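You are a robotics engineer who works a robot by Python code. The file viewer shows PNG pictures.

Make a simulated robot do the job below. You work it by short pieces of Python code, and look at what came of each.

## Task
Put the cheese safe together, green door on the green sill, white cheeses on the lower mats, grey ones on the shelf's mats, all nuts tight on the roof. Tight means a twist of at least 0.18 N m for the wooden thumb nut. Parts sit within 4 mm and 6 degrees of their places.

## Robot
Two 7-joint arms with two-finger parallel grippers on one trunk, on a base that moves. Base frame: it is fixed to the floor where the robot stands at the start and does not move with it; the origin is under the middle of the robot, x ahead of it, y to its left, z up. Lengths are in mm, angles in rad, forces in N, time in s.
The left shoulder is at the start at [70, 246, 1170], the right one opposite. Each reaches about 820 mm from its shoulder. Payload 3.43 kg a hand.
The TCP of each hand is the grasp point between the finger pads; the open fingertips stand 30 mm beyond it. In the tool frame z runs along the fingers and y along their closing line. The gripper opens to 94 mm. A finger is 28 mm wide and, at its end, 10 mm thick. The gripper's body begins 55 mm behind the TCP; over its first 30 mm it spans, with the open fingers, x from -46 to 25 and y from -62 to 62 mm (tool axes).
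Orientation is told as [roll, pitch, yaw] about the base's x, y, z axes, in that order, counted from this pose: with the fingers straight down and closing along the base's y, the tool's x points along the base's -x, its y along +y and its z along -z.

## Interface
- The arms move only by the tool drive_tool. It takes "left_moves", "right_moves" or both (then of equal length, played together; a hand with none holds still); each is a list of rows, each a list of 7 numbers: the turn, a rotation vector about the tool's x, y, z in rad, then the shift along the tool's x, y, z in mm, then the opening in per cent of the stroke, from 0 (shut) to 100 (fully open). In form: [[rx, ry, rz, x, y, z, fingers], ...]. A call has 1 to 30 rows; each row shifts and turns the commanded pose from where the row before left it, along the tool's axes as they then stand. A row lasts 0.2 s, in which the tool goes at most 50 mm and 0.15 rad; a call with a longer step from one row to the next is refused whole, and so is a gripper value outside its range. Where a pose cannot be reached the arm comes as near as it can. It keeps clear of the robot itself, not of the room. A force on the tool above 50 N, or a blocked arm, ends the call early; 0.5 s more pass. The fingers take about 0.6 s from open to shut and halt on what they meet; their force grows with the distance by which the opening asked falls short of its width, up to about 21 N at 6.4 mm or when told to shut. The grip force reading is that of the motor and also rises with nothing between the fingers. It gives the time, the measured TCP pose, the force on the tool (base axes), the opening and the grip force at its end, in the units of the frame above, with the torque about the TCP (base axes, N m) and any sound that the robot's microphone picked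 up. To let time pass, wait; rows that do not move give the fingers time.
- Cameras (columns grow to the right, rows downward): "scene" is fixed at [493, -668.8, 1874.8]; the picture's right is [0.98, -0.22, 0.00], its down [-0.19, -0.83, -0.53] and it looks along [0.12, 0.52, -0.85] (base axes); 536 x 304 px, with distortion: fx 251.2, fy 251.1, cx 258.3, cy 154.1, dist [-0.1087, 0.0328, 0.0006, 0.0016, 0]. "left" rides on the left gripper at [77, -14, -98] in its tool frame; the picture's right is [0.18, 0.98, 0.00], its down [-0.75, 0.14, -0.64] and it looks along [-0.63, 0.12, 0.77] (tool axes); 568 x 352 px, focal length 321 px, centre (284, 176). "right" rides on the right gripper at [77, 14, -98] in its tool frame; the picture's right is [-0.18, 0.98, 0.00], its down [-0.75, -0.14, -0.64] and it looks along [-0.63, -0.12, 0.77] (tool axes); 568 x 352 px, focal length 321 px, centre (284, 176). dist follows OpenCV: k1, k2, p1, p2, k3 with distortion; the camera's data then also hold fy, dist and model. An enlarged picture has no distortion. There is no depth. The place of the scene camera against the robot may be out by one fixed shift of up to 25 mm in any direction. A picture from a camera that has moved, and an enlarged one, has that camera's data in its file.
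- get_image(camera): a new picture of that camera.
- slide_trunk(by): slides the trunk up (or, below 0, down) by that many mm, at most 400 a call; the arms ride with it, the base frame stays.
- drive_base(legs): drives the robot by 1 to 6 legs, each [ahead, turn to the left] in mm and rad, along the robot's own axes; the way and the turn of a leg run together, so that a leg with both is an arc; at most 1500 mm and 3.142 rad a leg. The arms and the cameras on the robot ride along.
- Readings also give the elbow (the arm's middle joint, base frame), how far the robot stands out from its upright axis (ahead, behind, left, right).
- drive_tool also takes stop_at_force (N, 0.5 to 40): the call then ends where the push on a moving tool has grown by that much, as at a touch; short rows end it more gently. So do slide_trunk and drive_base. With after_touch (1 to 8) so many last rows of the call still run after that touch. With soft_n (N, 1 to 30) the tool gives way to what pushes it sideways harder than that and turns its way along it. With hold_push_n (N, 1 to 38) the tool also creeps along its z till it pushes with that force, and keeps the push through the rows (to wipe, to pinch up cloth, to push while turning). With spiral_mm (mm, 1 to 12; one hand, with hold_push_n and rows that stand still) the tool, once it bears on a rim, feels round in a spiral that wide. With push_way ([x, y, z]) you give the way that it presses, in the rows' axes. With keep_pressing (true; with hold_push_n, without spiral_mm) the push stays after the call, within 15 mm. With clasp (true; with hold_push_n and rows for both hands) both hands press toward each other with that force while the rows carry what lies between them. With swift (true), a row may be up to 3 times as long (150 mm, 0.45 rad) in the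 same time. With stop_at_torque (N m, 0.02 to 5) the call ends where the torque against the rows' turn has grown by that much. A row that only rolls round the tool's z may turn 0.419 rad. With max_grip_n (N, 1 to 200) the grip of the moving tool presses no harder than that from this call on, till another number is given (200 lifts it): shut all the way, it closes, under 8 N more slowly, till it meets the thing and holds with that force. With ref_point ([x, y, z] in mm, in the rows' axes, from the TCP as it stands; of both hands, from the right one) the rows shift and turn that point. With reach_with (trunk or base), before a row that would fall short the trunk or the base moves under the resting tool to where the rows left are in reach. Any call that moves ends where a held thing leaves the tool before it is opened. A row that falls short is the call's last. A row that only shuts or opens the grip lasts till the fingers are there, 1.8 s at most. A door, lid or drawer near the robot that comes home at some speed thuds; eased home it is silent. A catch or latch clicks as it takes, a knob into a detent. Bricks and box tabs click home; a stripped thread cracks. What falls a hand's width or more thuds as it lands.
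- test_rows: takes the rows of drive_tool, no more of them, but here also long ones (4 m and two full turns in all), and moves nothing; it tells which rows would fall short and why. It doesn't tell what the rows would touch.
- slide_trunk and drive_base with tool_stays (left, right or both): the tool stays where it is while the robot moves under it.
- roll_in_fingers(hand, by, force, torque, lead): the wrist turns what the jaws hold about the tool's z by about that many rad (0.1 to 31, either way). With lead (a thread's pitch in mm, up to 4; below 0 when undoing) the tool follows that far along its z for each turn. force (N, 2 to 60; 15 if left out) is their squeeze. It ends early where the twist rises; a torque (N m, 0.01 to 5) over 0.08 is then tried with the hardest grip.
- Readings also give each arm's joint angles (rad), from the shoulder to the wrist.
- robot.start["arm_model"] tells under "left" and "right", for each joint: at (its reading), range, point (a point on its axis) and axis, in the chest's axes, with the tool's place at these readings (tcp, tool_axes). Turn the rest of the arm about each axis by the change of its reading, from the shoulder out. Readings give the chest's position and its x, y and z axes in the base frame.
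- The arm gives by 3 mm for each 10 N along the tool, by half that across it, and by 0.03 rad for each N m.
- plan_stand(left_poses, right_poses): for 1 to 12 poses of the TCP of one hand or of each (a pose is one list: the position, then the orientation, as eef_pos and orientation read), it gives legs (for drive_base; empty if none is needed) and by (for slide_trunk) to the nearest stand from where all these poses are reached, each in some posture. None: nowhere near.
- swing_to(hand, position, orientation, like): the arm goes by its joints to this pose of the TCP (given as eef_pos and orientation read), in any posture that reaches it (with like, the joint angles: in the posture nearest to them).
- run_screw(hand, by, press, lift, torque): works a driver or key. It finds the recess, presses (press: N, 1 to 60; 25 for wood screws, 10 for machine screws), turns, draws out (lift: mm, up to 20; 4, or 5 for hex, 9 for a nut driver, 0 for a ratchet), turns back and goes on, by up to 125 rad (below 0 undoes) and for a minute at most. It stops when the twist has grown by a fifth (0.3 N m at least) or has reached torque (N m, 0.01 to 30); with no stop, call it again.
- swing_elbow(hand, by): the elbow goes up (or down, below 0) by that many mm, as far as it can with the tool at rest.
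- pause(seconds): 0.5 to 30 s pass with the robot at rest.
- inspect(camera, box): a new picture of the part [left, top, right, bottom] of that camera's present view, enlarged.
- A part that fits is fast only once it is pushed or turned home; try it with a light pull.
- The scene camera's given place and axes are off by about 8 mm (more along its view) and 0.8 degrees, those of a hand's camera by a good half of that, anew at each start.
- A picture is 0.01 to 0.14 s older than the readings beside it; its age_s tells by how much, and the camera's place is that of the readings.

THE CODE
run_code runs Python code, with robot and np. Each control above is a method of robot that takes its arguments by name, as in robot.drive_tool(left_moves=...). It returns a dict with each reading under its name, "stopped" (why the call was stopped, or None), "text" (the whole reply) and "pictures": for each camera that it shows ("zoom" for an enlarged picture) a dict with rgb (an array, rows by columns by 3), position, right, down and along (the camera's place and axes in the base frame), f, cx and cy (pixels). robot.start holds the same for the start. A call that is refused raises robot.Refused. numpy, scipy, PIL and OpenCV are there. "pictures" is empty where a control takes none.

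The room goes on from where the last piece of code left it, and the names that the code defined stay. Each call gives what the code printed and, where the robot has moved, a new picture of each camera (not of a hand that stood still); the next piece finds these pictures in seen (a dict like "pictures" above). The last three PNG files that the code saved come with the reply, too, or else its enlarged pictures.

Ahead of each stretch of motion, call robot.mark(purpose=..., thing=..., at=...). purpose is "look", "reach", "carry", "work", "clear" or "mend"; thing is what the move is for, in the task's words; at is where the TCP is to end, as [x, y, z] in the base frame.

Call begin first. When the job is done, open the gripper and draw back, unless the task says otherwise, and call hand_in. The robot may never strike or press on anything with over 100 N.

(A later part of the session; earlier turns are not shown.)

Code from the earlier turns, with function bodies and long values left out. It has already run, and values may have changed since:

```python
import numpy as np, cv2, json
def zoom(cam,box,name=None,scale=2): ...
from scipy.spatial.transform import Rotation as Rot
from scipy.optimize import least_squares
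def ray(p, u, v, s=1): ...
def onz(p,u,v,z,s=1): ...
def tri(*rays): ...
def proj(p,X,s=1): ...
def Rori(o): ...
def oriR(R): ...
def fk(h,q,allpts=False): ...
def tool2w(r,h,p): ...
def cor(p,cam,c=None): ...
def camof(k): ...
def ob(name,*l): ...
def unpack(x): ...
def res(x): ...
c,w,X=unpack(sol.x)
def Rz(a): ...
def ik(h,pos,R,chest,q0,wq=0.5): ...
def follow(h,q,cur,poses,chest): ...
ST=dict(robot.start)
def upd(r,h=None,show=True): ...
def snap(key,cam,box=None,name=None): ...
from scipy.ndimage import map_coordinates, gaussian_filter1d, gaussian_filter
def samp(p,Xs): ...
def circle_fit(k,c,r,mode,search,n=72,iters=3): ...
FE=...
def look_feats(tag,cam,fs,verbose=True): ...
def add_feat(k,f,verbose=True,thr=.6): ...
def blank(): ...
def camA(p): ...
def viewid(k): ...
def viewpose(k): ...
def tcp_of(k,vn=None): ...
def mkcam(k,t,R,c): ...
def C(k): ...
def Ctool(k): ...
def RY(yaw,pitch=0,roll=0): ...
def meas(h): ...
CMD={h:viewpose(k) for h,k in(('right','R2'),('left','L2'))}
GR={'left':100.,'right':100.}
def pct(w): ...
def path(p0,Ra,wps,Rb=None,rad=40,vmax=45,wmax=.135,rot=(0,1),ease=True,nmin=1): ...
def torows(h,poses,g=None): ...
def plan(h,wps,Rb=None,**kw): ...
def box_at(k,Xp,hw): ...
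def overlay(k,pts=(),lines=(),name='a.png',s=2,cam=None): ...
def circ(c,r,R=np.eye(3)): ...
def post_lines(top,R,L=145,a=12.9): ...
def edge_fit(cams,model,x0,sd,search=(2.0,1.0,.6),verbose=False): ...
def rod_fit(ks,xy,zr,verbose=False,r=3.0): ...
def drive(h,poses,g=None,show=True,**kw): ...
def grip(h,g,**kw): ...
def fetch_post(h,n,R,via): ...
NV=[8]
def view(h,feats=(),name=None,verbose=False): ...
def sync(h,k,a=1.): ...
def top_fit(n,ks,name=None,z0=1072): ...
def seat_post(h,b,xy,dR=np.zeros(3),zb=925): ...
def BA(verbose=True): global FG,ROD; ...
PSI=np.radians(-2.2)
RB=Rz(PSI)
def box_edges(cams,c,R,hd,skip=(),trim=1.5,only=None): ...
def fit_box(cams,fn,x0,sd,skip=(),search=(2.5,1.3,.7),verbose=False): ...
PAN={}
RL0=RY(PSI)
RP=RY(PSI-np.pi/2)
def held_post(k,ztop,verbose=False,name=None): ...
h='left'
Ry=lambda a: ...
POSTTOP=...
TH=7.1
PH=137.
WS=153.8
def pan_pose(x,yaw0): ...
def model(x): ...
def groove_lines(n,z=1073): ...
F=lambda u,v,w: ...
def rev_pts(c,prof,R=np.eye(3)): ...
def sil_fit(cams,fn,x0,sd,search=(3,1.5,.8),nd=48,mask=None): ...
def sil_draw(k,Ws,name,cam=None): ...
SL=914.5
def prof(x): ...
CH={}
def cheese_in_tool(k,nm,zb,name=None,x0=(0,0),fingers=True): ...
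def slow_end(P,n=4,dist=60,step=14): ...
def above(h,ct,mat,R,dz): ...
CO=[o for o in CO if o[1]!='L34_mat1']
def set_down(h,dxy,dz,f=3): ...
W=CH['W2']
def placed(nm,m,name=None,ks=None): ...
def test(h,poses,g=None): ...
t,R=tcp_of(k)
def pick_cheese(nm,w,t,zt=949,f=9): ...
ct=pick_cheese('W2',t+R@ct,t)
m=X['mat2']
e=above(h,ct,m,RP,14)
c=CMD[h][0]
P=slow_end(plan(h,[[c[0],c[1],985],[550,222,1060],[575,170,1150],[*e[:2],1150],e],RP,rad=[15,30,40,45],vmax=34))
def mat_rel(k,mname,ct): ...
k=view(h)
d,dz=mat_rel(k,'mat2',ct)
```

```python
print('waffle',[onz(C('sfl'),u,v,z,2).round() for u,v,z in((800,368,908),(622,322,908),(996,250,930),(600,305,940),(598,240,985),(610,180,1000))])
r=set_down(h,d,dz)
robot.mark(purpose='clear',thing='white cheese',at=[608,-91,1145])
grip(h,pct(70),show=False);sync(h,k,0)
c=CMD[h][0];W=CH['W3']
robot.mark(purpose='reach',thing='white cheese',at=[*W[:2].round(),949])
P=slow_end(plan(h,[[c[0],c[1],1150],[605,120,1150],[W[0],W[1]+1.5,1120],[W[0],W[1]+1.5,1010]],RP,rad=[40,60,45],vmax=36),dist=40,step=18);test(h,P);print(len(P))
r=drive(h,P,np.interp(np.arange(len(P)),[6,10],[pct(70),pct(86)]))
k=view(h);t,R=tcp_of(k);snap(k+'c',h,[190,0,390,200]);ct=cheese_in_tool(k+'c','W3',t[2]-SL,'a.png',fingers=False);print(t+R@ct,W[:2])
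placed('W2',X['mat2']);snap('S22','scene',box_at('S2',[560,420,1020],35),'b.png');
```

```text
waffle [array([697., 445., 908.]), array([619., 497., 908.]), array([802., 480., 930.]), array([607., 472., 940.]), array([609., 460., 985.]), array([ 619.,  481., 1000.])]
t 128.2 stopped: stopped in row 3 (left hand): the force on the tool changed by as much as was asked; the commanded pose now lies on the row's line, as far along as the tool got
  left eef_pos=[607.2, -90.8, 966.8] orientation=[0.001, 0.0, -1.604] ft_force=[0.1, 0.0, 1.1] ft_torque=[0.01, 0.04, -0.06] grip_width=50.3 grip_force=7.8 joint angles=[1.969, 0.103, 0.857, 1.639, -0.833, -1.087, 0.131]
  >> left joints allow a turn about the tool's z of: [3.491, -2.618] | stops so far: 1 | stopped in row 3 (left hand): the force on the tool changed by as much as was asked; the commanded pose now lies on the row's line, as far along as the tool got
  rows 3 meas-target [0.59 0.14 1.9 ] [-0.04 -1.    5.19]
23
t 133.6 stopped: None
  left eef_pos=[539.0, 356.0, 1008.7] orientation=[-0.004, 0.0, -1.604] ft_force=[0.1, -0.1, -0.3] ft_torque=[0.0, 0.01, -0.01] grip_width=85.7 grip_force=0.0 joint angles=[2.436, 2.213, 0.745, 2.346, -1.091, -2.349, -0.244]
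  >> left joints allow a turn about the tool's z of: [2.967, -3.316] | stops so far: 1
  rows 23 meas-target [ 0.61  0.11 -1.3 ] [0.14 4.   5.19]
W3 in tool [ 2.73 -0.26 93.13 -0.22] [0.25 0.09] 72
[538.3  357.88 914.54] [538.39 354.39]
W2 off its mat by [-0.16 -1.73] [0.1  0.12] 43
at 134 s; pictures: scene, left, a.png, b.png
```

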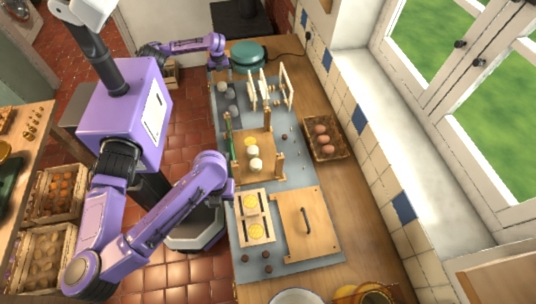

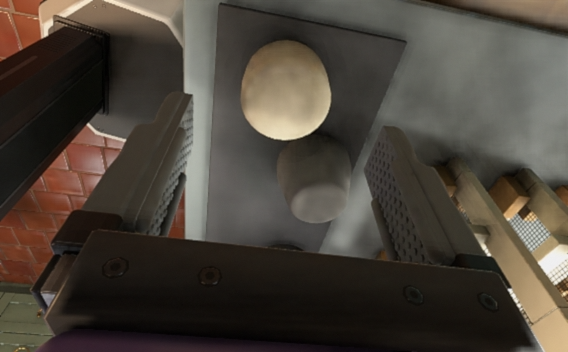

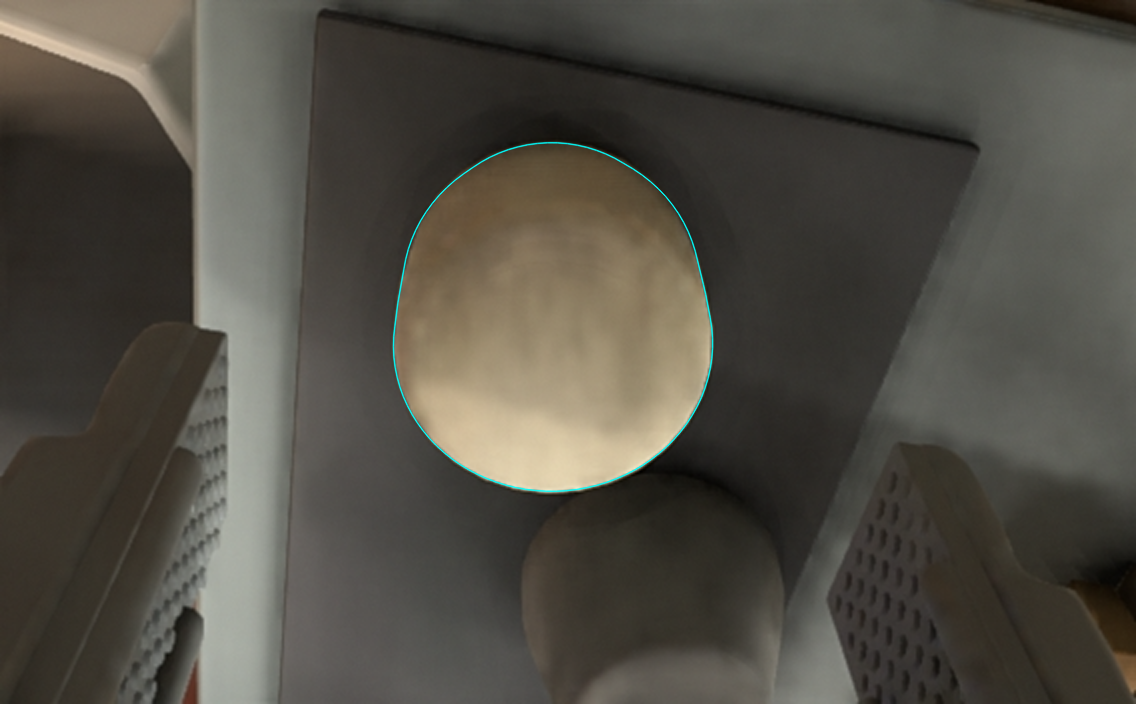

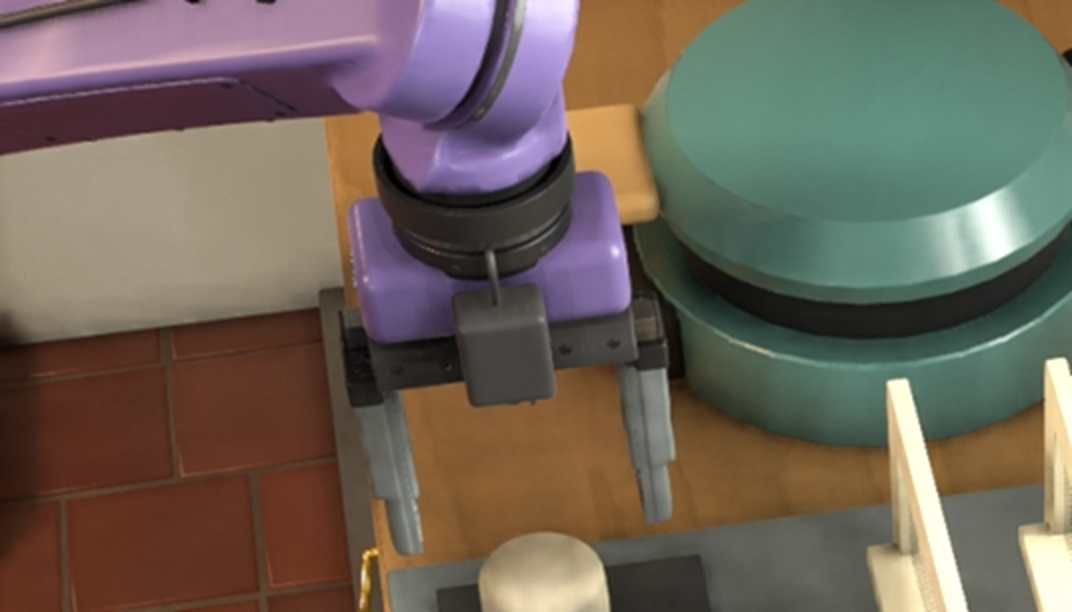

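```python
CH['W3'][2:]=CH['W1'][2:]
ct=pick_cheese('W3',t+R@ct,t)
m=X['mat3'];e=above(h,ct,m,RP,14)+[0,.8,0];c=CMD[h][0]
robot.mark(purpose='carry',thing='white cheese',at=[*m[:2].round(),968])
P=slow_end(plan(h,[[c[0],c[1],1060],[570,240,1150],[e[0],e[1]+60,1150],[*e[:2],1110],e],RP,rad=[45,50,30,25],vmax=34));test(h,P);print(len(P))
r=drive(h,P)
k=view(h);d,dz=mat_rel(k,'mat3',ct)
```

```text
t 136.9 stopped: None
  left eef_pos=[538.4, 357.7, 951.4] orientation=[-0.003, -0.004, -1.604] ft_force=[0.1, -0.2, 0.8] ft_torque=[0.03, -0.02, 0.04] grip_width=50.0 grip_force=7.9 joint angles=[2.447, 2.306, 0.593, 2.285, -1.363, -2.185, -0.426]
  >> left joints allow a turn about the tool's z of: [2.618, -3.491] | stops so far: 1
  rows 1 meas-target [ 0.53 -0.93  0.08] [-3.89  3.14  5.19]
W3 in tool [-1.81  0.11 35.75  0.06] [0.38 0.18] 34
at [538.16 355.82 914.58]
23
t 142.0 stopped: None
  left eef_pos=[613.6, -22.6, 982.2] orientation=[0.0, -0.002, -1.603] ft_force=[0.1, -0.6, -1.4] ft_torque=[0.0, 0.03, -0.02] grip_width=49.9 grip_force=7.1 joint angles=[1.836, 0.471, 1.063, 1.841, -1.051, -1.347, 0.257]
  >> left joints allow a turn about the tool's z of: [3.491, -3.665] | stops so far: 1
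  rows 23 meas-target [ 3.13 -0.09 -1.08] [-2.    0.07  6.19]
mat seen at [0.71 0.35] inliers 0.98 shift needed [-1.39 -0.39] height 11.896897961842456
at 142 s; pictures: scene, left, a.png
```

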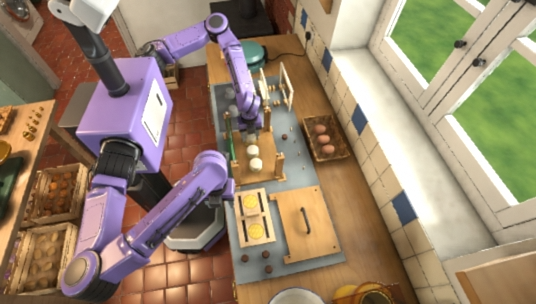

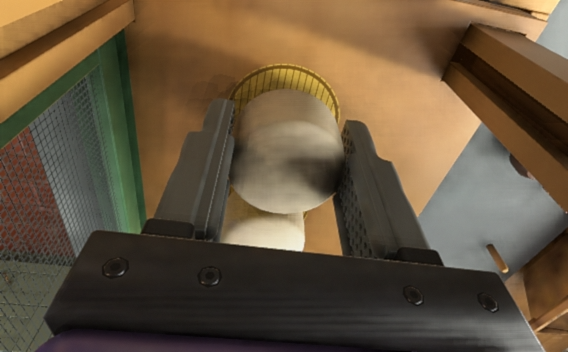

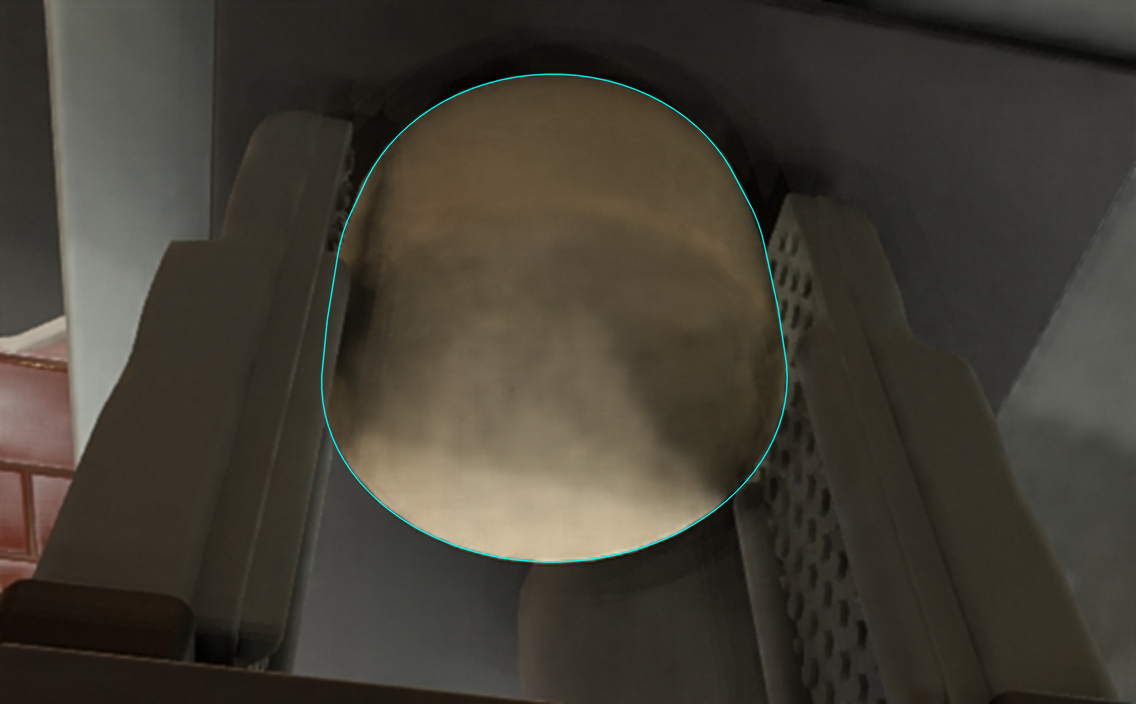

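```python
r=set_down(h,d,dz)
robot.mark(purpose='clear',thing='white cheese',at=[611,-25,1145])
grip(h,pct(70),show=False);sync(h,k,.7)
c=CMD[h][0];D=PAN['s1']
robot.mark(purpose='reach',thing='side wall of the cheese safe',at=[*D[:2].round(),1043])
P=slow_end(plan(h,[[c[0],c[1],1150],[620,100,1150],[*D[:2],1150],[*D[:2],1043]],RP,rad=[40,40,35],vmax=36),dist=50,step=14);test(h,P);print(len(P))
r=drive(h,P,np.interp(np.arange(len(P)),[6,10],[pct(70),pct(44)]),max_grip_n=200)
k=view(h,name='a.png')
for nm,mm in(('W1','mat1'),('W2','mat2'),('W3','mat3')):
    CH[nm][2:]=CH['W1'][2:];placed(nm,X[mm])
snap('S23','scene',box_at('S2',X['mat2']+[0,0,15],36),'b.png');
```

```text
t 143.5 stopped: stopped in row 3 (left hand): the force on the tool changed by as much as was asked; the commanded pose now lies on the row's line, as far along as the tool got
  left eef_pos=[610.5, -22.4, 969.4] orientation=[-0.002, -0.002, -1.603] ft_force=[-0.4, -0.2, 1.4] ft_torque=[-0.05, 0.03, -0.02] grip_width=49.9 grip_force=7.6 joint angles=[1.813, 0.459, 1.045, 1.833, -1.082, -1.316, 0.257]
  >> left joints allow a turn about the tool's z of: [3.491, -3.665] | stops so far: 1 | stopped in row 3 (left hand): the force on the tool changed by as much as was asked; the commanded pose now lies on the row's line, as far along as the tool got
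  rows 3 meas-target [1.42 0.5  1.02] [-1.93  2.07  6.19]
18
t 148.2 stopped: None
  left eef_pos=[676.7, 236.8, 1032.6] orientation=[-0.003, 0.004, -1.614] ft_force=[-0.5, 0.1, 0.0] ft_torque=[0.0, 0.01, -0.01] grip_width=44.4 grip_force=0.1 joint angles=[2.056, 1.23, 0.944, 1.943, -0.997, -1.632, -0.269]
  >> left joints allow a turn about the tool's z of: [2.793, -4.887] | stops so far: 1
  rows 18 meas-target [  0.49   0.6  -10.4 ] [ 4.12  2.83 -4.8 ]
W1 off its mat by [ 1.11 -0.99] [0.09 0.1 ] 48
W2 off its mat by [ 0.02 -0.72] [0.09 0.11] 45
W3 off its mat by [-1.02 -0.06] [0.1  0.12] 43
at 148 s; pictures: scene, left, a.png, b.png
```

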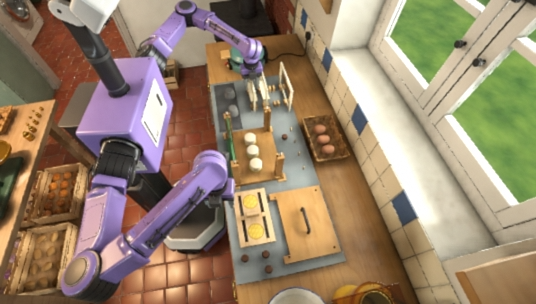

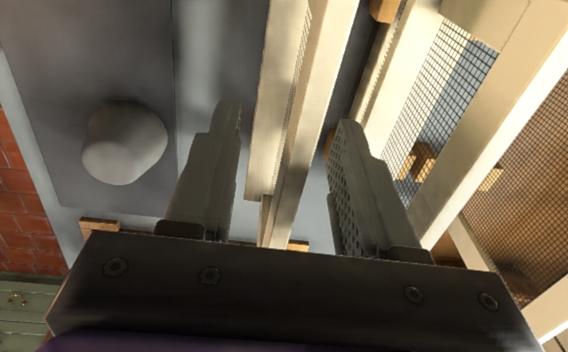

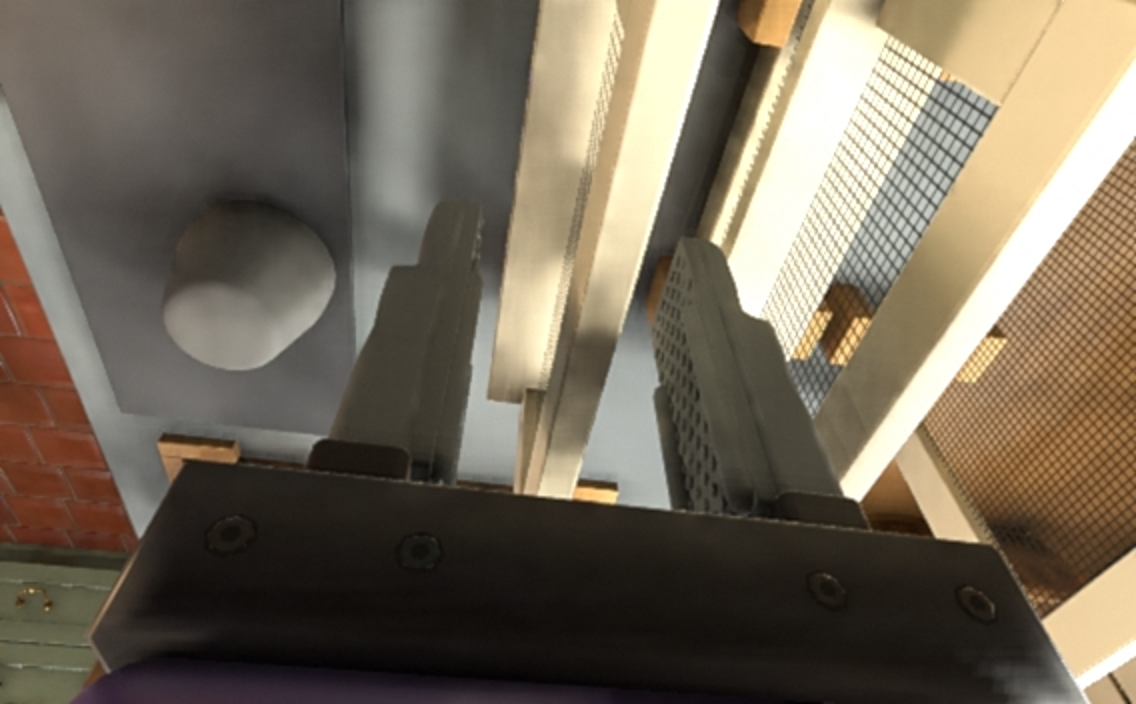

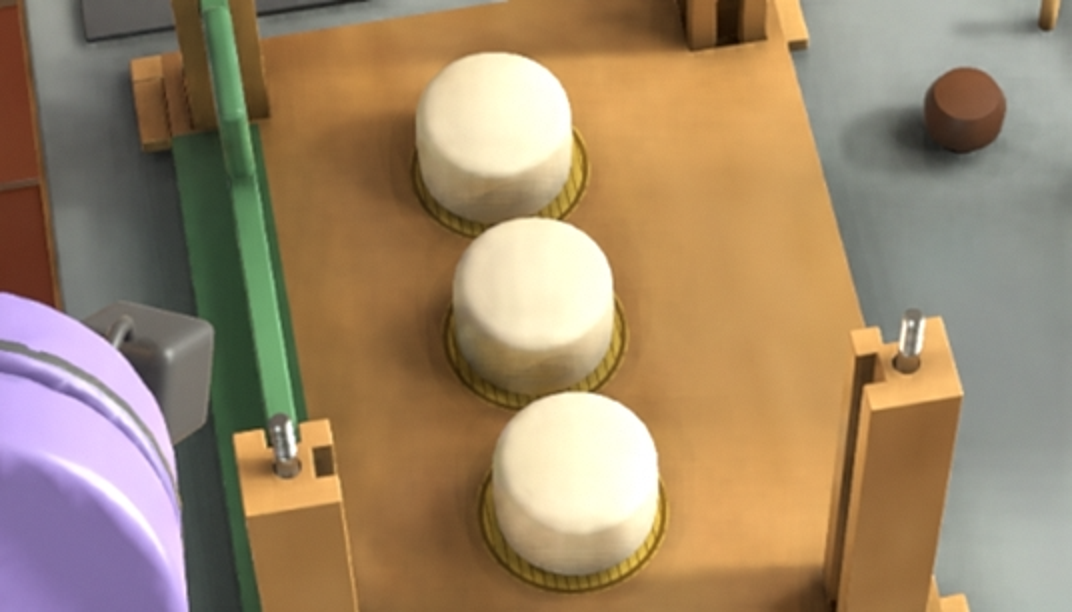

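```python
t,R=tcp_of(k);c,Q=CMD[h];CMD[h]=(np.r_[c[:2],t[2]],Q);c=CMD[h][0].copy();c[2]=1043
r=drive(h,[(c,RP),(c,RP)],[pct(34),pct(22)],show=False);r=grip(h,0)
k=view(h,name='a.png');t,R=tcp_of(k)
def fit_side(ks,x0,yaw0,W,sd=(1.5,1.5,.7,.008,.008,.008),name=None,verbose=False):
    def fn(x):
        c,Rw=pan_pose(x,yaw0);return c-Rw@[0,0,PH/2],Rw,np.array([TH,W,PH])/2
    x,e,M=fit_box([C(q) for q in ks],fn,x0,sd,verbose=verbose);print('panel',x[:3],x[3:]*1e3,'sd',e[:3],e[3:]*1e3)
    if name:
        for i,(q,n) in enumerate(zip(ks,name)):
            if n: overlay(q,[],[[a,b] for j,a,b in M if j==i],n)
    return x
pan_t=R.T@(D[:3]-t);print('wall top centre in tool',pan_t,Rot.from_matrix(R@RP.T).as_rotvec()*1e3)
tgt=(POSTTOP['BR']+POSTTOP['FR'])/2;c=CMD[h][0]
P=plan(h,[[c[0],c[1],1255],[*tgt,1255],[*tgt,1211]],RL0,rad=[60,14],rot=(.22,.85),vmax=38);test(h,P);print(len(P))
```

```text
t 149.3 stopped: None
  left eef_pos=[676.1, 236.0, 1044.6] orientation=[-0.003, 0.004, -1.614] ft_force=[-0.3, 0.1, -0.3] ft_torque=[0.01, 0.01, 0.01] grip_width=11.9 grip_force=21.1 joint angles=[2.084, 1.234, 0.948, 1.948, -0.967, -1.665, -0.258]
  >> left joints allow a turn about the tool's z of: [2.793, -4.887] | stops so far: 1
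  rows 1 meas-target [-0.11 -0.2   1.6 ] [ 4.12  2.83 -4.8 ]
wall top centre in tool [ 0.38  0.63 -5.72] [ 4.89  1.63 -4.64]
20
at 149 s; pictures: scene, left, a.png
```

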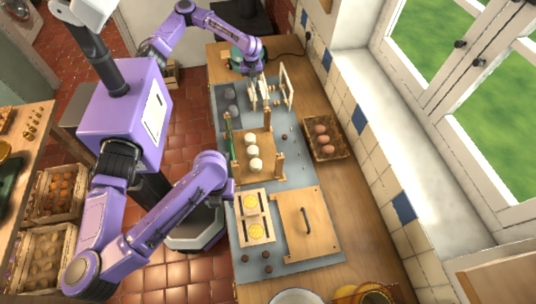

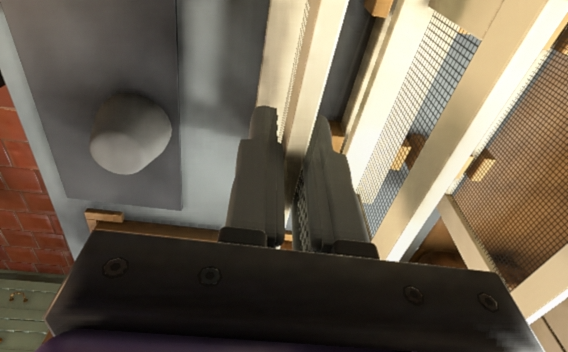

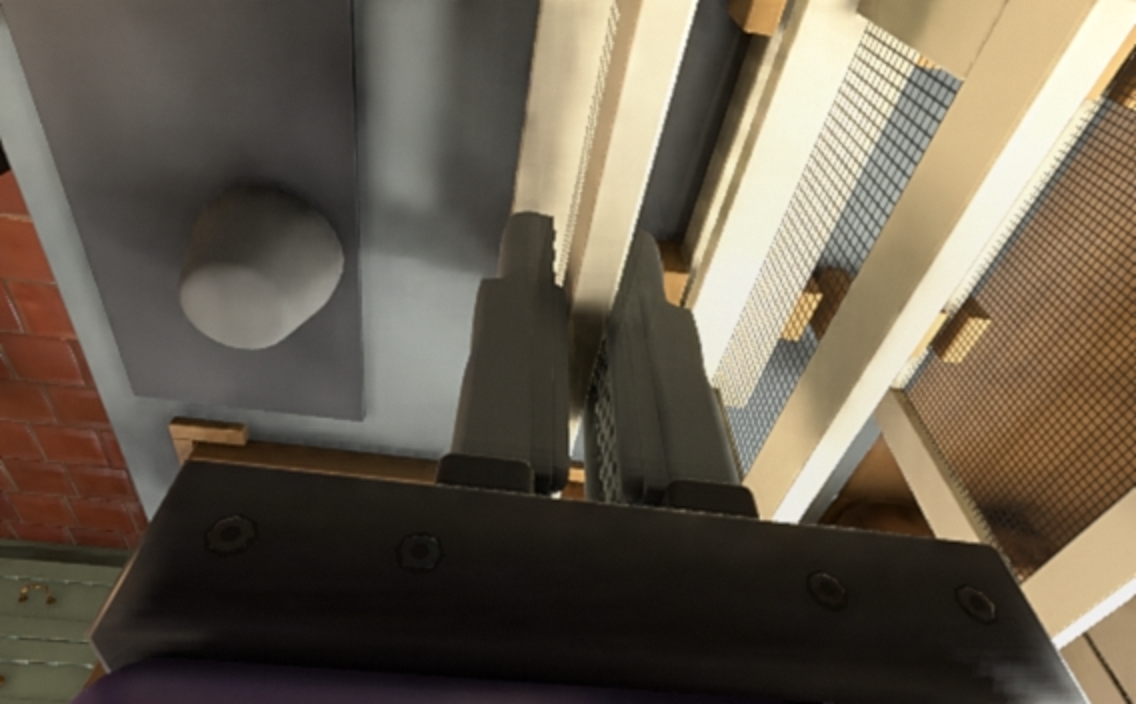

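```python
robot.mark(purpose='carry',thing='side wall of the cheese safe',at=[*tgt.round(),1065])
P=plan(h,[[c[0],c[1],1255],[*tgt,1255],[*tgt,1247]],RL0,rad=[60,7],rot=(.23,.88),vmax=38)
P+=[(np.r_[tgt,z],RL0) for z in(1238,1226,1216,1210)];test(h,P)
r=drive(h,P)
k=view(h,['roofFL','roofBL','sm1'],name='a.png',verbose=True)
snap('S24','scene',box_at('S2',[*tgt,1140],36),'b.png');t,R=tcp_of(k)
x0=np.r_[t+R@(pan_t*[1,0,1]),0,0,0];print(x0,Rot.from_matrix(R@RL0.T).as_rotvec()*1e3)
x=fit_side(['S24'],x0,PSI+np.pi/2,WS,sd=(1.5,1,.6,.006,.008,.006),name=['c.png'],verbose=True)
```

```text
t 154.7 stopped: None
  left eef_pos=[603.0, -207.4, 1212.2] orientation=[0.004, 0.002, -0.039] ft_force=[0.8, 0.6, 0.5] ft_torque=[0.01, 0.01, 0.0] grip_width=11.9 grip_force=20.4 joint angles=[2.356, -0.243, 0.946, 1.089, 0.007, -1.681, 1.635]
  >> left joints allow a turn about the tool's z of: [5.585, -0.175] | stops so far: 1
  rows 24 meas-target [-1.09 -1.16  2.2 ] [ 4.07  1.84 -0.61]
L49_roofFL roofFL [0.35 0.18 0.  ] r 4.04 q 1.00 True
L49_roofBL roofBL [0.32 0.13 0.  ] r 4.06 q 1.00 True
[ 602.9  -206.95 1216.93    0.      0.      0.  ] [ 3.66  1.52 -1.1 ]
edges [(0, 4, 0.6), (1, 4, 0.7), (2, 4, -0.1), (3, 24, 0.1), (4, 17, -0.6), (5, 24, -0.0), (6, 24, -0.3), (7, 24, -0.3), (8, 24, 0.3)]
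panel [ 602.33 -209.29 1221.42] [-0.24 -2.88 -0.14] sd [0.09 0.31 0.42] [1.25 0.97 1.67]
at 155 s; pictures: scene, left, a.png, b.png, c.png
```

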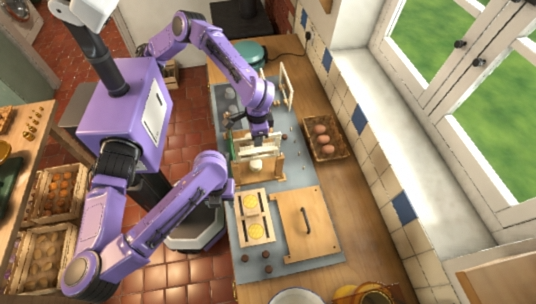

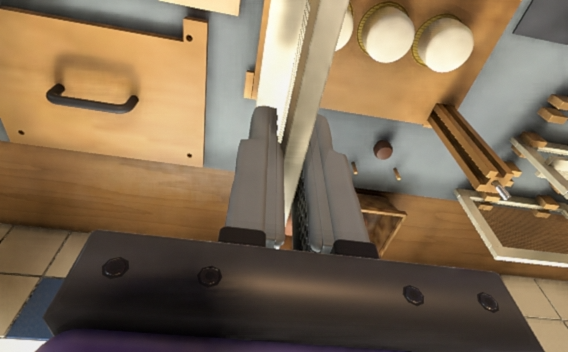

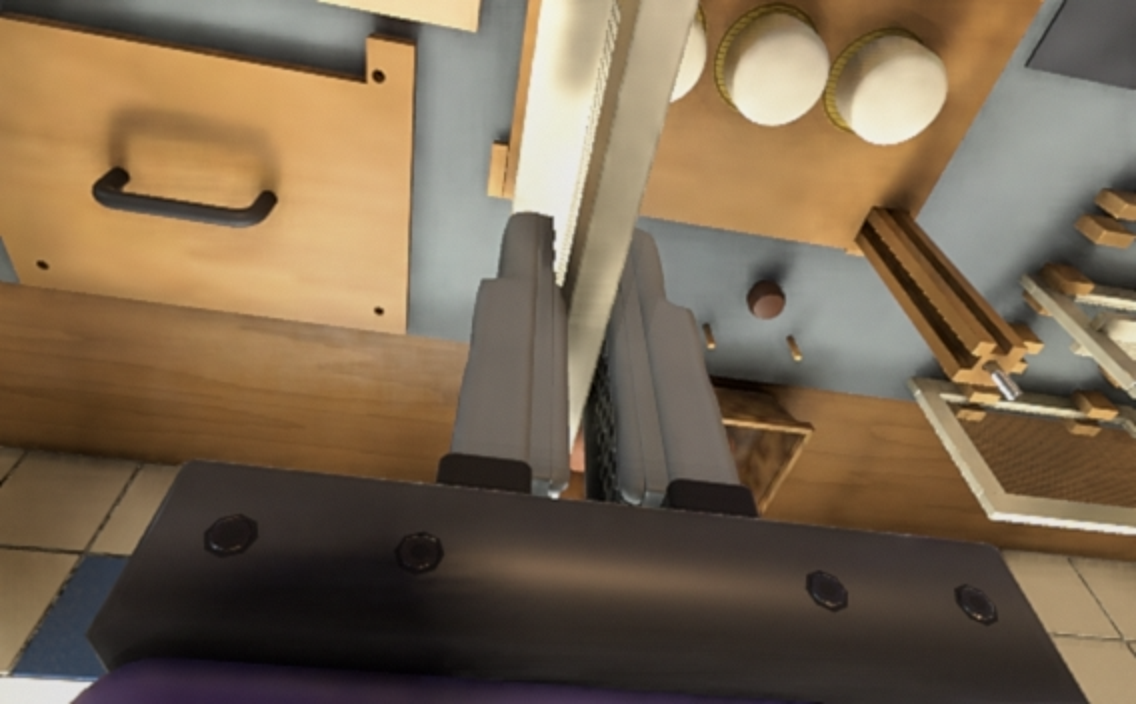

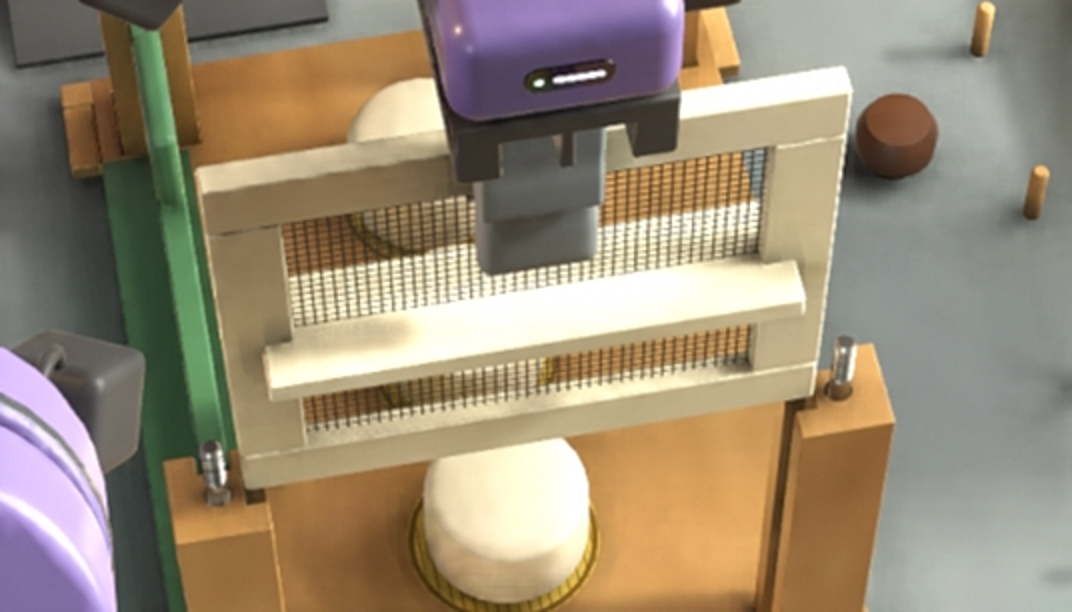

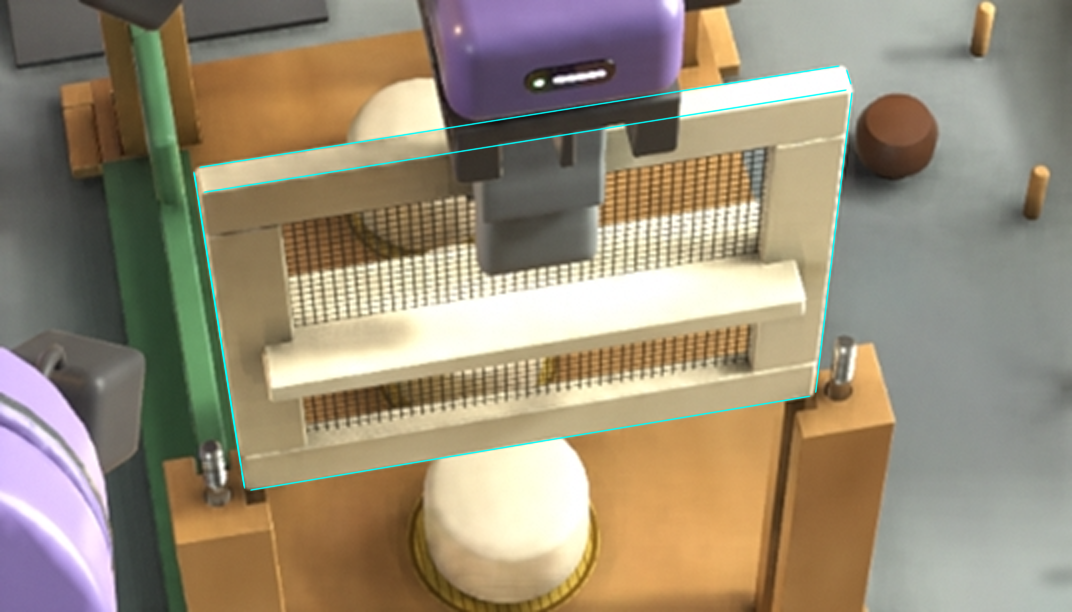

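```python
def edge_fit(cams,model,x0,sd,search=(2.0,1.0,.6),verbose=False):
    x=np.array(x0,float);x0=x.copy();sd=np.array(sd,float)
    for s in search:
        data=[]
        for j,(ci,A,B) in enumerate(model(x)):
            p=cams[ci];H,W=p['rgb'].shape[:2];a,b=proj(p,A),proj(p,B);ln=np.linalg.norm(b-a)
            n=int(np.clip(ln/5,4,24));nrm=np.array([a[1]-b[1],b[0]-a[0]])/ln;im=p['rgb'].astype(float);tg=(b-a)/ln
            for t in np.linspace(0,1,n):
                Pt=A+(B-A)*t;uv=proj(p,Pt);ppm=p['f']/((Pt-p['position'])@p['along'])
                sp=max(s*ppm,1.5);ss=np.arange(-sp-3,sp+3.01,.25);q=uv+ss[:,None]*nrm
                if ppm<0 or q.min()<1 or q[:,0].max()>W-2 or q[:,1].max()>H-2: continue
                V=np.mean([np.stack([map_coordinates(im[...,c],[q[:,1]+o*tg[1],q[:,0]+o*tg[0]],order=1) for c in range(3)],-1) for o in(-1.5,0,1.5)],0)
                g=np.linalg.norm(gaussian_filter1d(V,4,axis=0,order=1,mode='nearest'),axis=-1)*4
                g[np.abs(ss)>sp]=0;i=g.argmax()
                if g[i]<2.5 or g[i-1]==0 or g[i+1]==0: continue
                data.append((j,ci,q[i],ppm,n))
        def raw(x):
            M=model(x);L={};r=[]
            for j,ci,q,ppm,n in data:
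                if j not in L:
                    a,b=proj(cams[ci],M[j][1]),proj(cams[ci],M[j][2]);L[j]=(a,np.array([a[1]-b[1],b[0]-a[0]])/np.linalg.norm(b-a))
                r.append((q-L[j][0])@L[j][1]/max(ppm*.15,.4))
            return np.array(r)
        wn=1/np.sqrt(np.maximum(np.array([d[4] for d in data])/3,1))
        def f(x):
            r=raw(x);return np.r_[np.sign(r)*2.5*np.sqrt(np.log1p((r/2.5)**2))*wn,(x-x0)/sd]
        so=least_squares(f,x,x_scale=sd);x=so.x
    e=np.sqrt(np.diag(np.linalg.pinv(so.jac.T@so.jac)))
    if verbose:
        js=np.array([d[0] for d in data]);r=raw(x);print('edges',[(int(j),int((js==j).sum()),round(float(np.median(r[js==j])),1)) for j in np.unique(js)])
    return x,e
def fit_side(ks,x0,yaw0,W,sd=(1.5,1.5,.4,.008,.008,.008),name=None,verbose=False):
    def fn(x):
        c,Rw=pan_pose(x,yaw0);return c-Rw@[0,0,PH/2],Rw,np.array([TH,x[6],PH])/2
    x,e,M=fit_box([C(q) for q in ks],fn,np.r_[x0,W],np.r_[sd,1],verbose=verbose);print('panel',x[:3],x[3:6]*1e3,'W',x[6].round(1),'sd',e[:3],e[3:6]*1e3)
    if name:
        for i,(q,n) in enumerate(zip(ks,name)):
            if n: overlay(q,[],[[a,b] for j,a,b in M if j==i],n)
    return x
def corners(x,yaw0,ends):
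    c,Rw=pan_pose(x,yaw0);out=[]
    for n in ends:
        q=min([c+Rw@[0,s*x[6]/2,-PH] for s in(1,-1)],key=lambda q:np.linalg.norm(q[:2]-POSTTOP[n]));d=RB.T@(q-np.r_[POSTTOP[n],1073]);out.append(d);print(n,'corner rel. post',d)
    print('mean offset',np.mean(out,0));return np.array(out)
BA(False);t,R=tcp_of(k);x0=np.r_[t+R@(pan_t*[1,0,1]),0,0,0];print(x0)
for n in('FR','BR'):
    snap('S24'+n,'scene',box_at('S2',[*POSTTOP[n],1085],10));POSTTOP[n]=(top_fit(n,['S24'+n],None,1073)[:2]*[1,.5]+POSTTOP[n]*[0,.5])
x=fit_side(['S24','S24FR','S24BR'],x0,PSI+np.pi/2,WS,sd=(1.5,.6,.4,.006,.008,.006),name=[None,'a.png','b.png'])
cr=corners(x,PSI+np.pi/2,['FR','BR'])
```

```text
[ 602.74 -207.05 1216.94    0.      0.      0.  ]
FR top [ 518.82 -203.15 1073.44] off [ 0.12 -0.44] yaw 0.1 sd [0.07 0.46 0.8 ]
BR top [ 688.54 -209.21 1073.38] off [0.17 0.07] yaw 0.5 sd [0.19 0.43 0.76]
panel [ 602.8  -206.28 1217.31] [-4.54 -3.38  0.34] W 154.7 sd [0.09 0.27 0.36] [1.13 0.77 1.47]
FR corner rel. post [ 7.19 -0.56  7.03]
BR corner rel. post [-7.97 -0.86  7.58]
mean offset [-0.39 -0.71  7.31]
at 155 s; pictures: a.png, b.png
```

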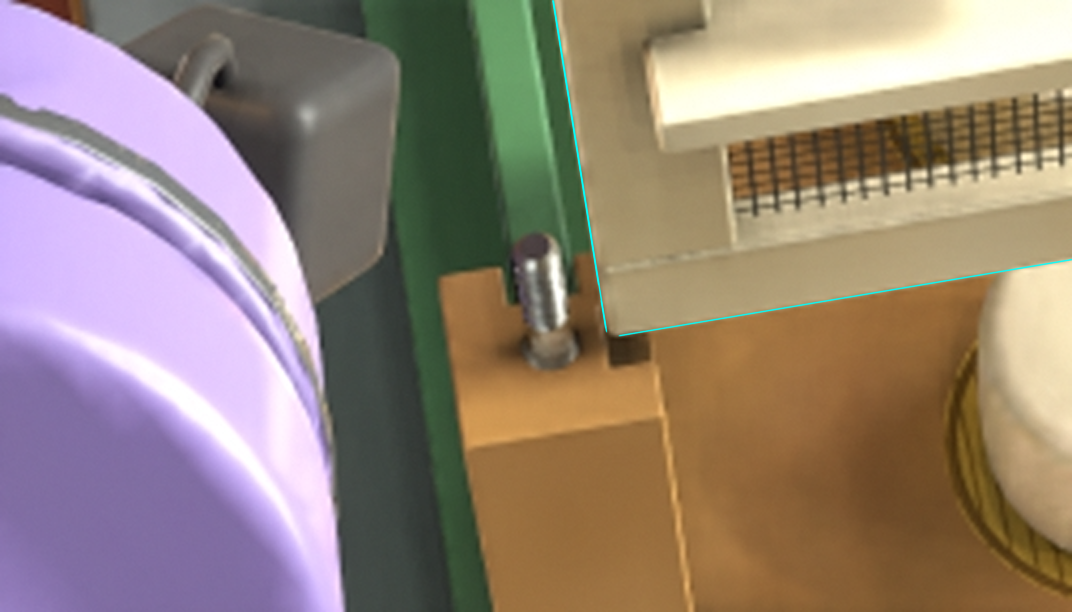

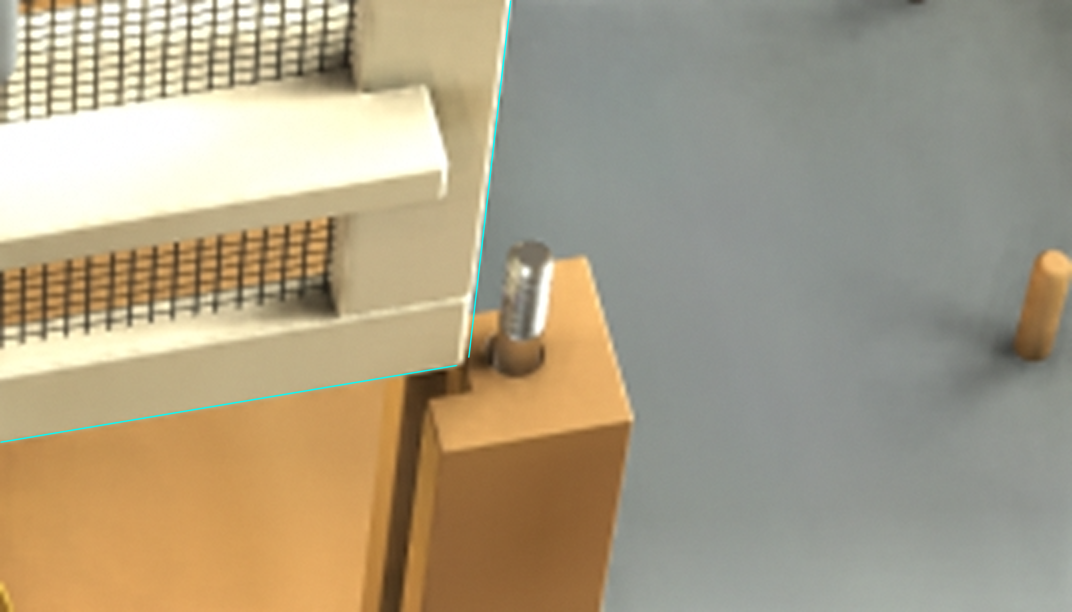

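```python
def slide_in(h,dxy,hgt,dyaw=0,f=6):
    c,Q=CMD[h];Q=Rz(dyaw)@Q;a=c+[dxy[0],dxy[1],-max(hgt-3.5,1)];ze=c[2]-(hgt+1073-933.3)-5
    P=[(a,Q),(a-[0,0,.5],Q)]+path(a-[0,0,.5],Q,[[*a[:2],ze]],vmax=20,ease=False)
    r=drive(h,P,stop_at_force=f);print('went down',c[2]-CMD[h][0][2],'of',hgt+1073-933.3);return r
r=slide_in(h,[.4,.5],7.2)
snap('S25','scene',box_at('S2',[*tgt,1020],36),'a.png');
```

```text
t 161.7 stopped: stopped in row 10 (left hand): the force on the tool changed by as much as was asked; the commanded pose now lies on the row's line, as far along as the tool got
  left eef_pos=[603.5, -207.1, 1067.4] orientation=[0.005, 0.0, -0.039] ft_force=[0.3, 0.0, 1.2] ft_torque=[0.0, 0.01, -0.01] grip_width=11.9 grip_force=21.2 joint angles=[2.14, -0.265, 0.867, 1.227, -0.29, -1.321, 1.588]
  >> left joints allow a turn about the tool's z of: [5.236, -0.349] | stops so far: 1 | stopped in row 10 (left hand): the force on the tool changed by as much as was asked; the commanded pose now lies on the row's line, as far along as the tool got
  rows 10 meas-target [-0.99 -1.36  9.3 ] [ 5.   -0.19 -0.6 ]
went down 142.5999999999999 of 146.9000000000001
at 162 s; pictures: scene, left, a.png
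```

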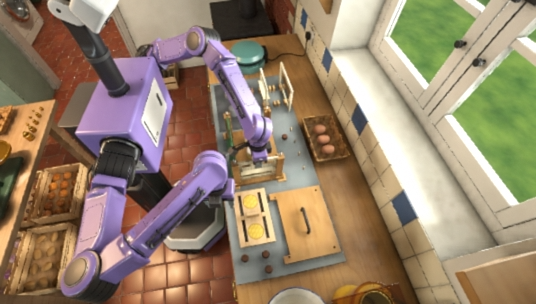

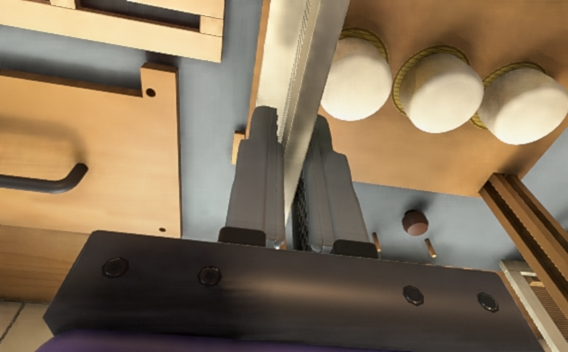

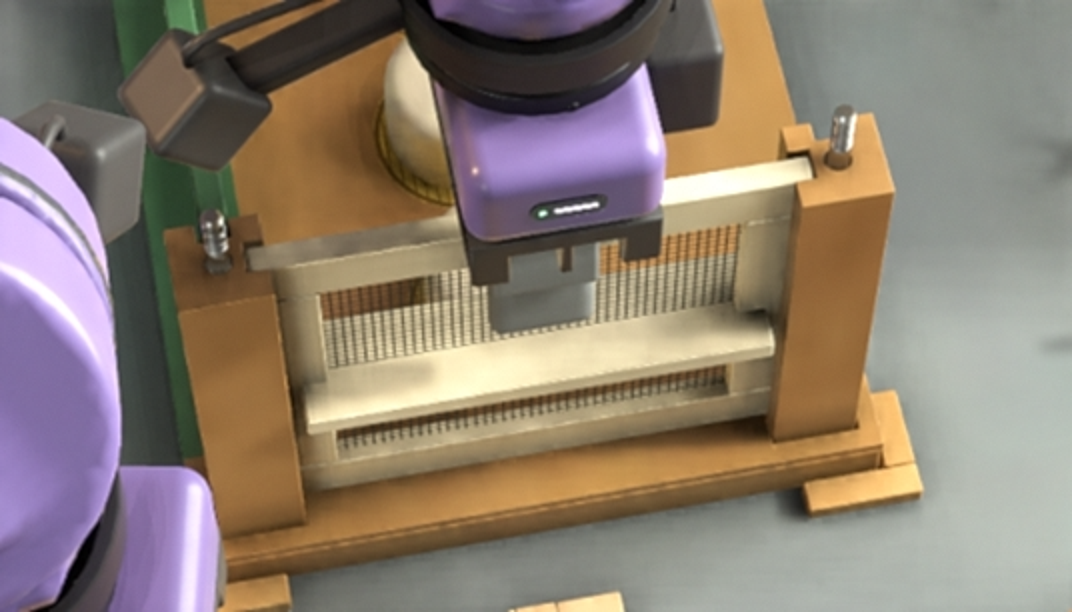

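```python
def resync(h,a=.6):
    k=view(h);sync(h,k,a);return k
def fetch_panel(nm,thing,via):
    global D
    D=PAN[nm];c=CMD[h][0]
    robot.mark(purpose='reach',thing=thing,at=[*D[:2].round(),1044])
    P=slow_end(plan(h,[[c[0],c[1],1155]]+via+[[*D[:2],1155],[*D[:2],1044]],RP,rad=[30]+[40]*len(via)+[35],vmax=38,rot=(.17,.8)),dist=50,step=14);test(h,P)
    drive(h,P,pct(42));assert np.abs(meas(h)[0]-P[-1][0]).max()<4
    grip(h,0);k=view(h);t,R=tcp_of(k);pt=R.T@(D[:3]-t);print('top centre in tool',pt);return pt
robot.mark(purpose='clear',thing='side wall of the cheese safe',at=[604,-206,1155])
grip(h,pct(42),show=False);resync(h)
pan_t=fetch_panel('s2','side wall of the cheese safe',[])
for n in('FL','BL'):
    snap('S26'+n,'scene',box_at('S2',[*POSTTOP[n],1085],10));POSTTOP[n]=(top_fit(n,['S26'+n],None,1073)[:2]*[1,.5]+POSTTOP[n]*[0,.5])
tgt=(POSTTOP['BL']+POSTTOP['FL'])/2;c=CMD[h][0]
robot.mark(purpose='carry',thing='side wall of the cheese safe',at=[*tgt.round(),1066])
P=plan(h,[[c[0],c[1],1255],[*tgt,1255],[*tgt,1247]],RL0,rad=[55,7],rot=(.36,.93),vmax=38)
P+=[(np.r_[tgt,z],RL0) for z in(1238,1226,1216,1210)];test(h,P)
r=drive(h,P)
k=view(h,['roofFL','roofBL','sm1'],verbose=True);t,R=tcp_of(k)
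snap('S27','scene',box_at('S2',[*tgt,1140],30));x0=np.r_[t+R@(pan_t*[1,0,1]),0,0,0];print(x0,Rot.from_matrix(R@RL0.T).as_rotvec()*1e3)
for n in('FL','BL'): snap('S27'+n,'scene',box_at('S2',[*POSTTOP[n],1085],10))
x=fit_side(['S27','S27FL','S27BL'],x0,PSI+np.pi/2,WS+.7,sd=(1.5,.6,.4,.006,.008,.006),name=['c.png','a.png','b.png'])
cr=corners(x,PSI+np.pi/2,['FL','BL'])
```

```text
t 167.2 stopped: None
  left eef_pos=[735.9, 234.3, 1042.7] orientation=[-0.002, 0.0, -1.611] ft_force=[0.3, -0.3, 0.0] ft_torque=[0.0, 0.0, -0.03] grip_width=41.7 grip_force=0.1 joint angles=[2.019, 1.054, 0.953, 1.676, -0.901, -1.592, -0.407]
  >> left joints allow a turn about the tool's z of: [2.618, -4.712] | stops so far: 1
  rows 22 meas-target [-0.5   0.12 -1.3 ] [ 0.08  2.   -1.81]
t 167.7 stopped: None
  left eef_pos=[735.8, 234.4, 1042.7] orientation=[-0.002, 0.0, -1.611] ft_force=[-0.8, -0.3, 0.4] ft_torque=[0.01, 0.02, 0.03] grip_width=11.6 grip_force=21.0 joint angles=[2.018, 1.056, 0.955, 1.676, -0.901, -1.592, -0.407]
  >> left joints allow a turn about the tool's z of: [2.618, -4.712] | stops so far: 1
  rows 1 meas-target [-0.6   0.22 -1.3 ] [ 0.08  2.   -1.81]
top centre in tool [ 0.14  0.81 -7.71]
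FL top [ 527.73   26.75 1073.4 ] off [ 0.39 -0.28] yaw 1.4 sd [0.06 0.48 0.56]
BL top [ 697.77   20.24 1073.26] off [ 0.58 -0.21] yaw 0.1 sd [0.14 0.46 0.55]
t 172.7 stopped: None
  left eef_pos=[613.5, 23.5, 1208.7] orientation=[0.0, -0.001, -0.044] ft_force=[0.4, -0.4, -0.5] ft_torque=[0.0, 0.01, -0.04] grip_width=11.8 grip_force=21.2 joint angles=[2.658, 0.429, 0.757, 1.862, -0.236, -1.489, 1.447]
  >> left joints allow a turn about the tool's z of: [5.585, -2.094] | stops so far: 1
  rows 23 meas-target [ 0.75  0.01 -1.3 ] [-0.04 -1.   -5.6 ]
L52_roofBL roofBL [-0.52  0.5   0.  ] r 4.01 q 1.00 True
[ 612.42   23.38 1216.5     0.      0.      0.  ] [ 0.72 -0.94 -5.84]
panel [ 612.88   23.14 1216.48] [-5.46 -1.01 -4.26] W 154.6 sd [0.09 0.36 0.33] [1.37 0.7  1.81]
FL corner rel. post [ 8.1  -0.78  6.39]
BL corner rel. post [-7.48 -1.39  6.58]
mean offset [ 0.31 -1.09  6.49]
at 173 s; pictures: scene, left, c.png, a.png, b.png
```

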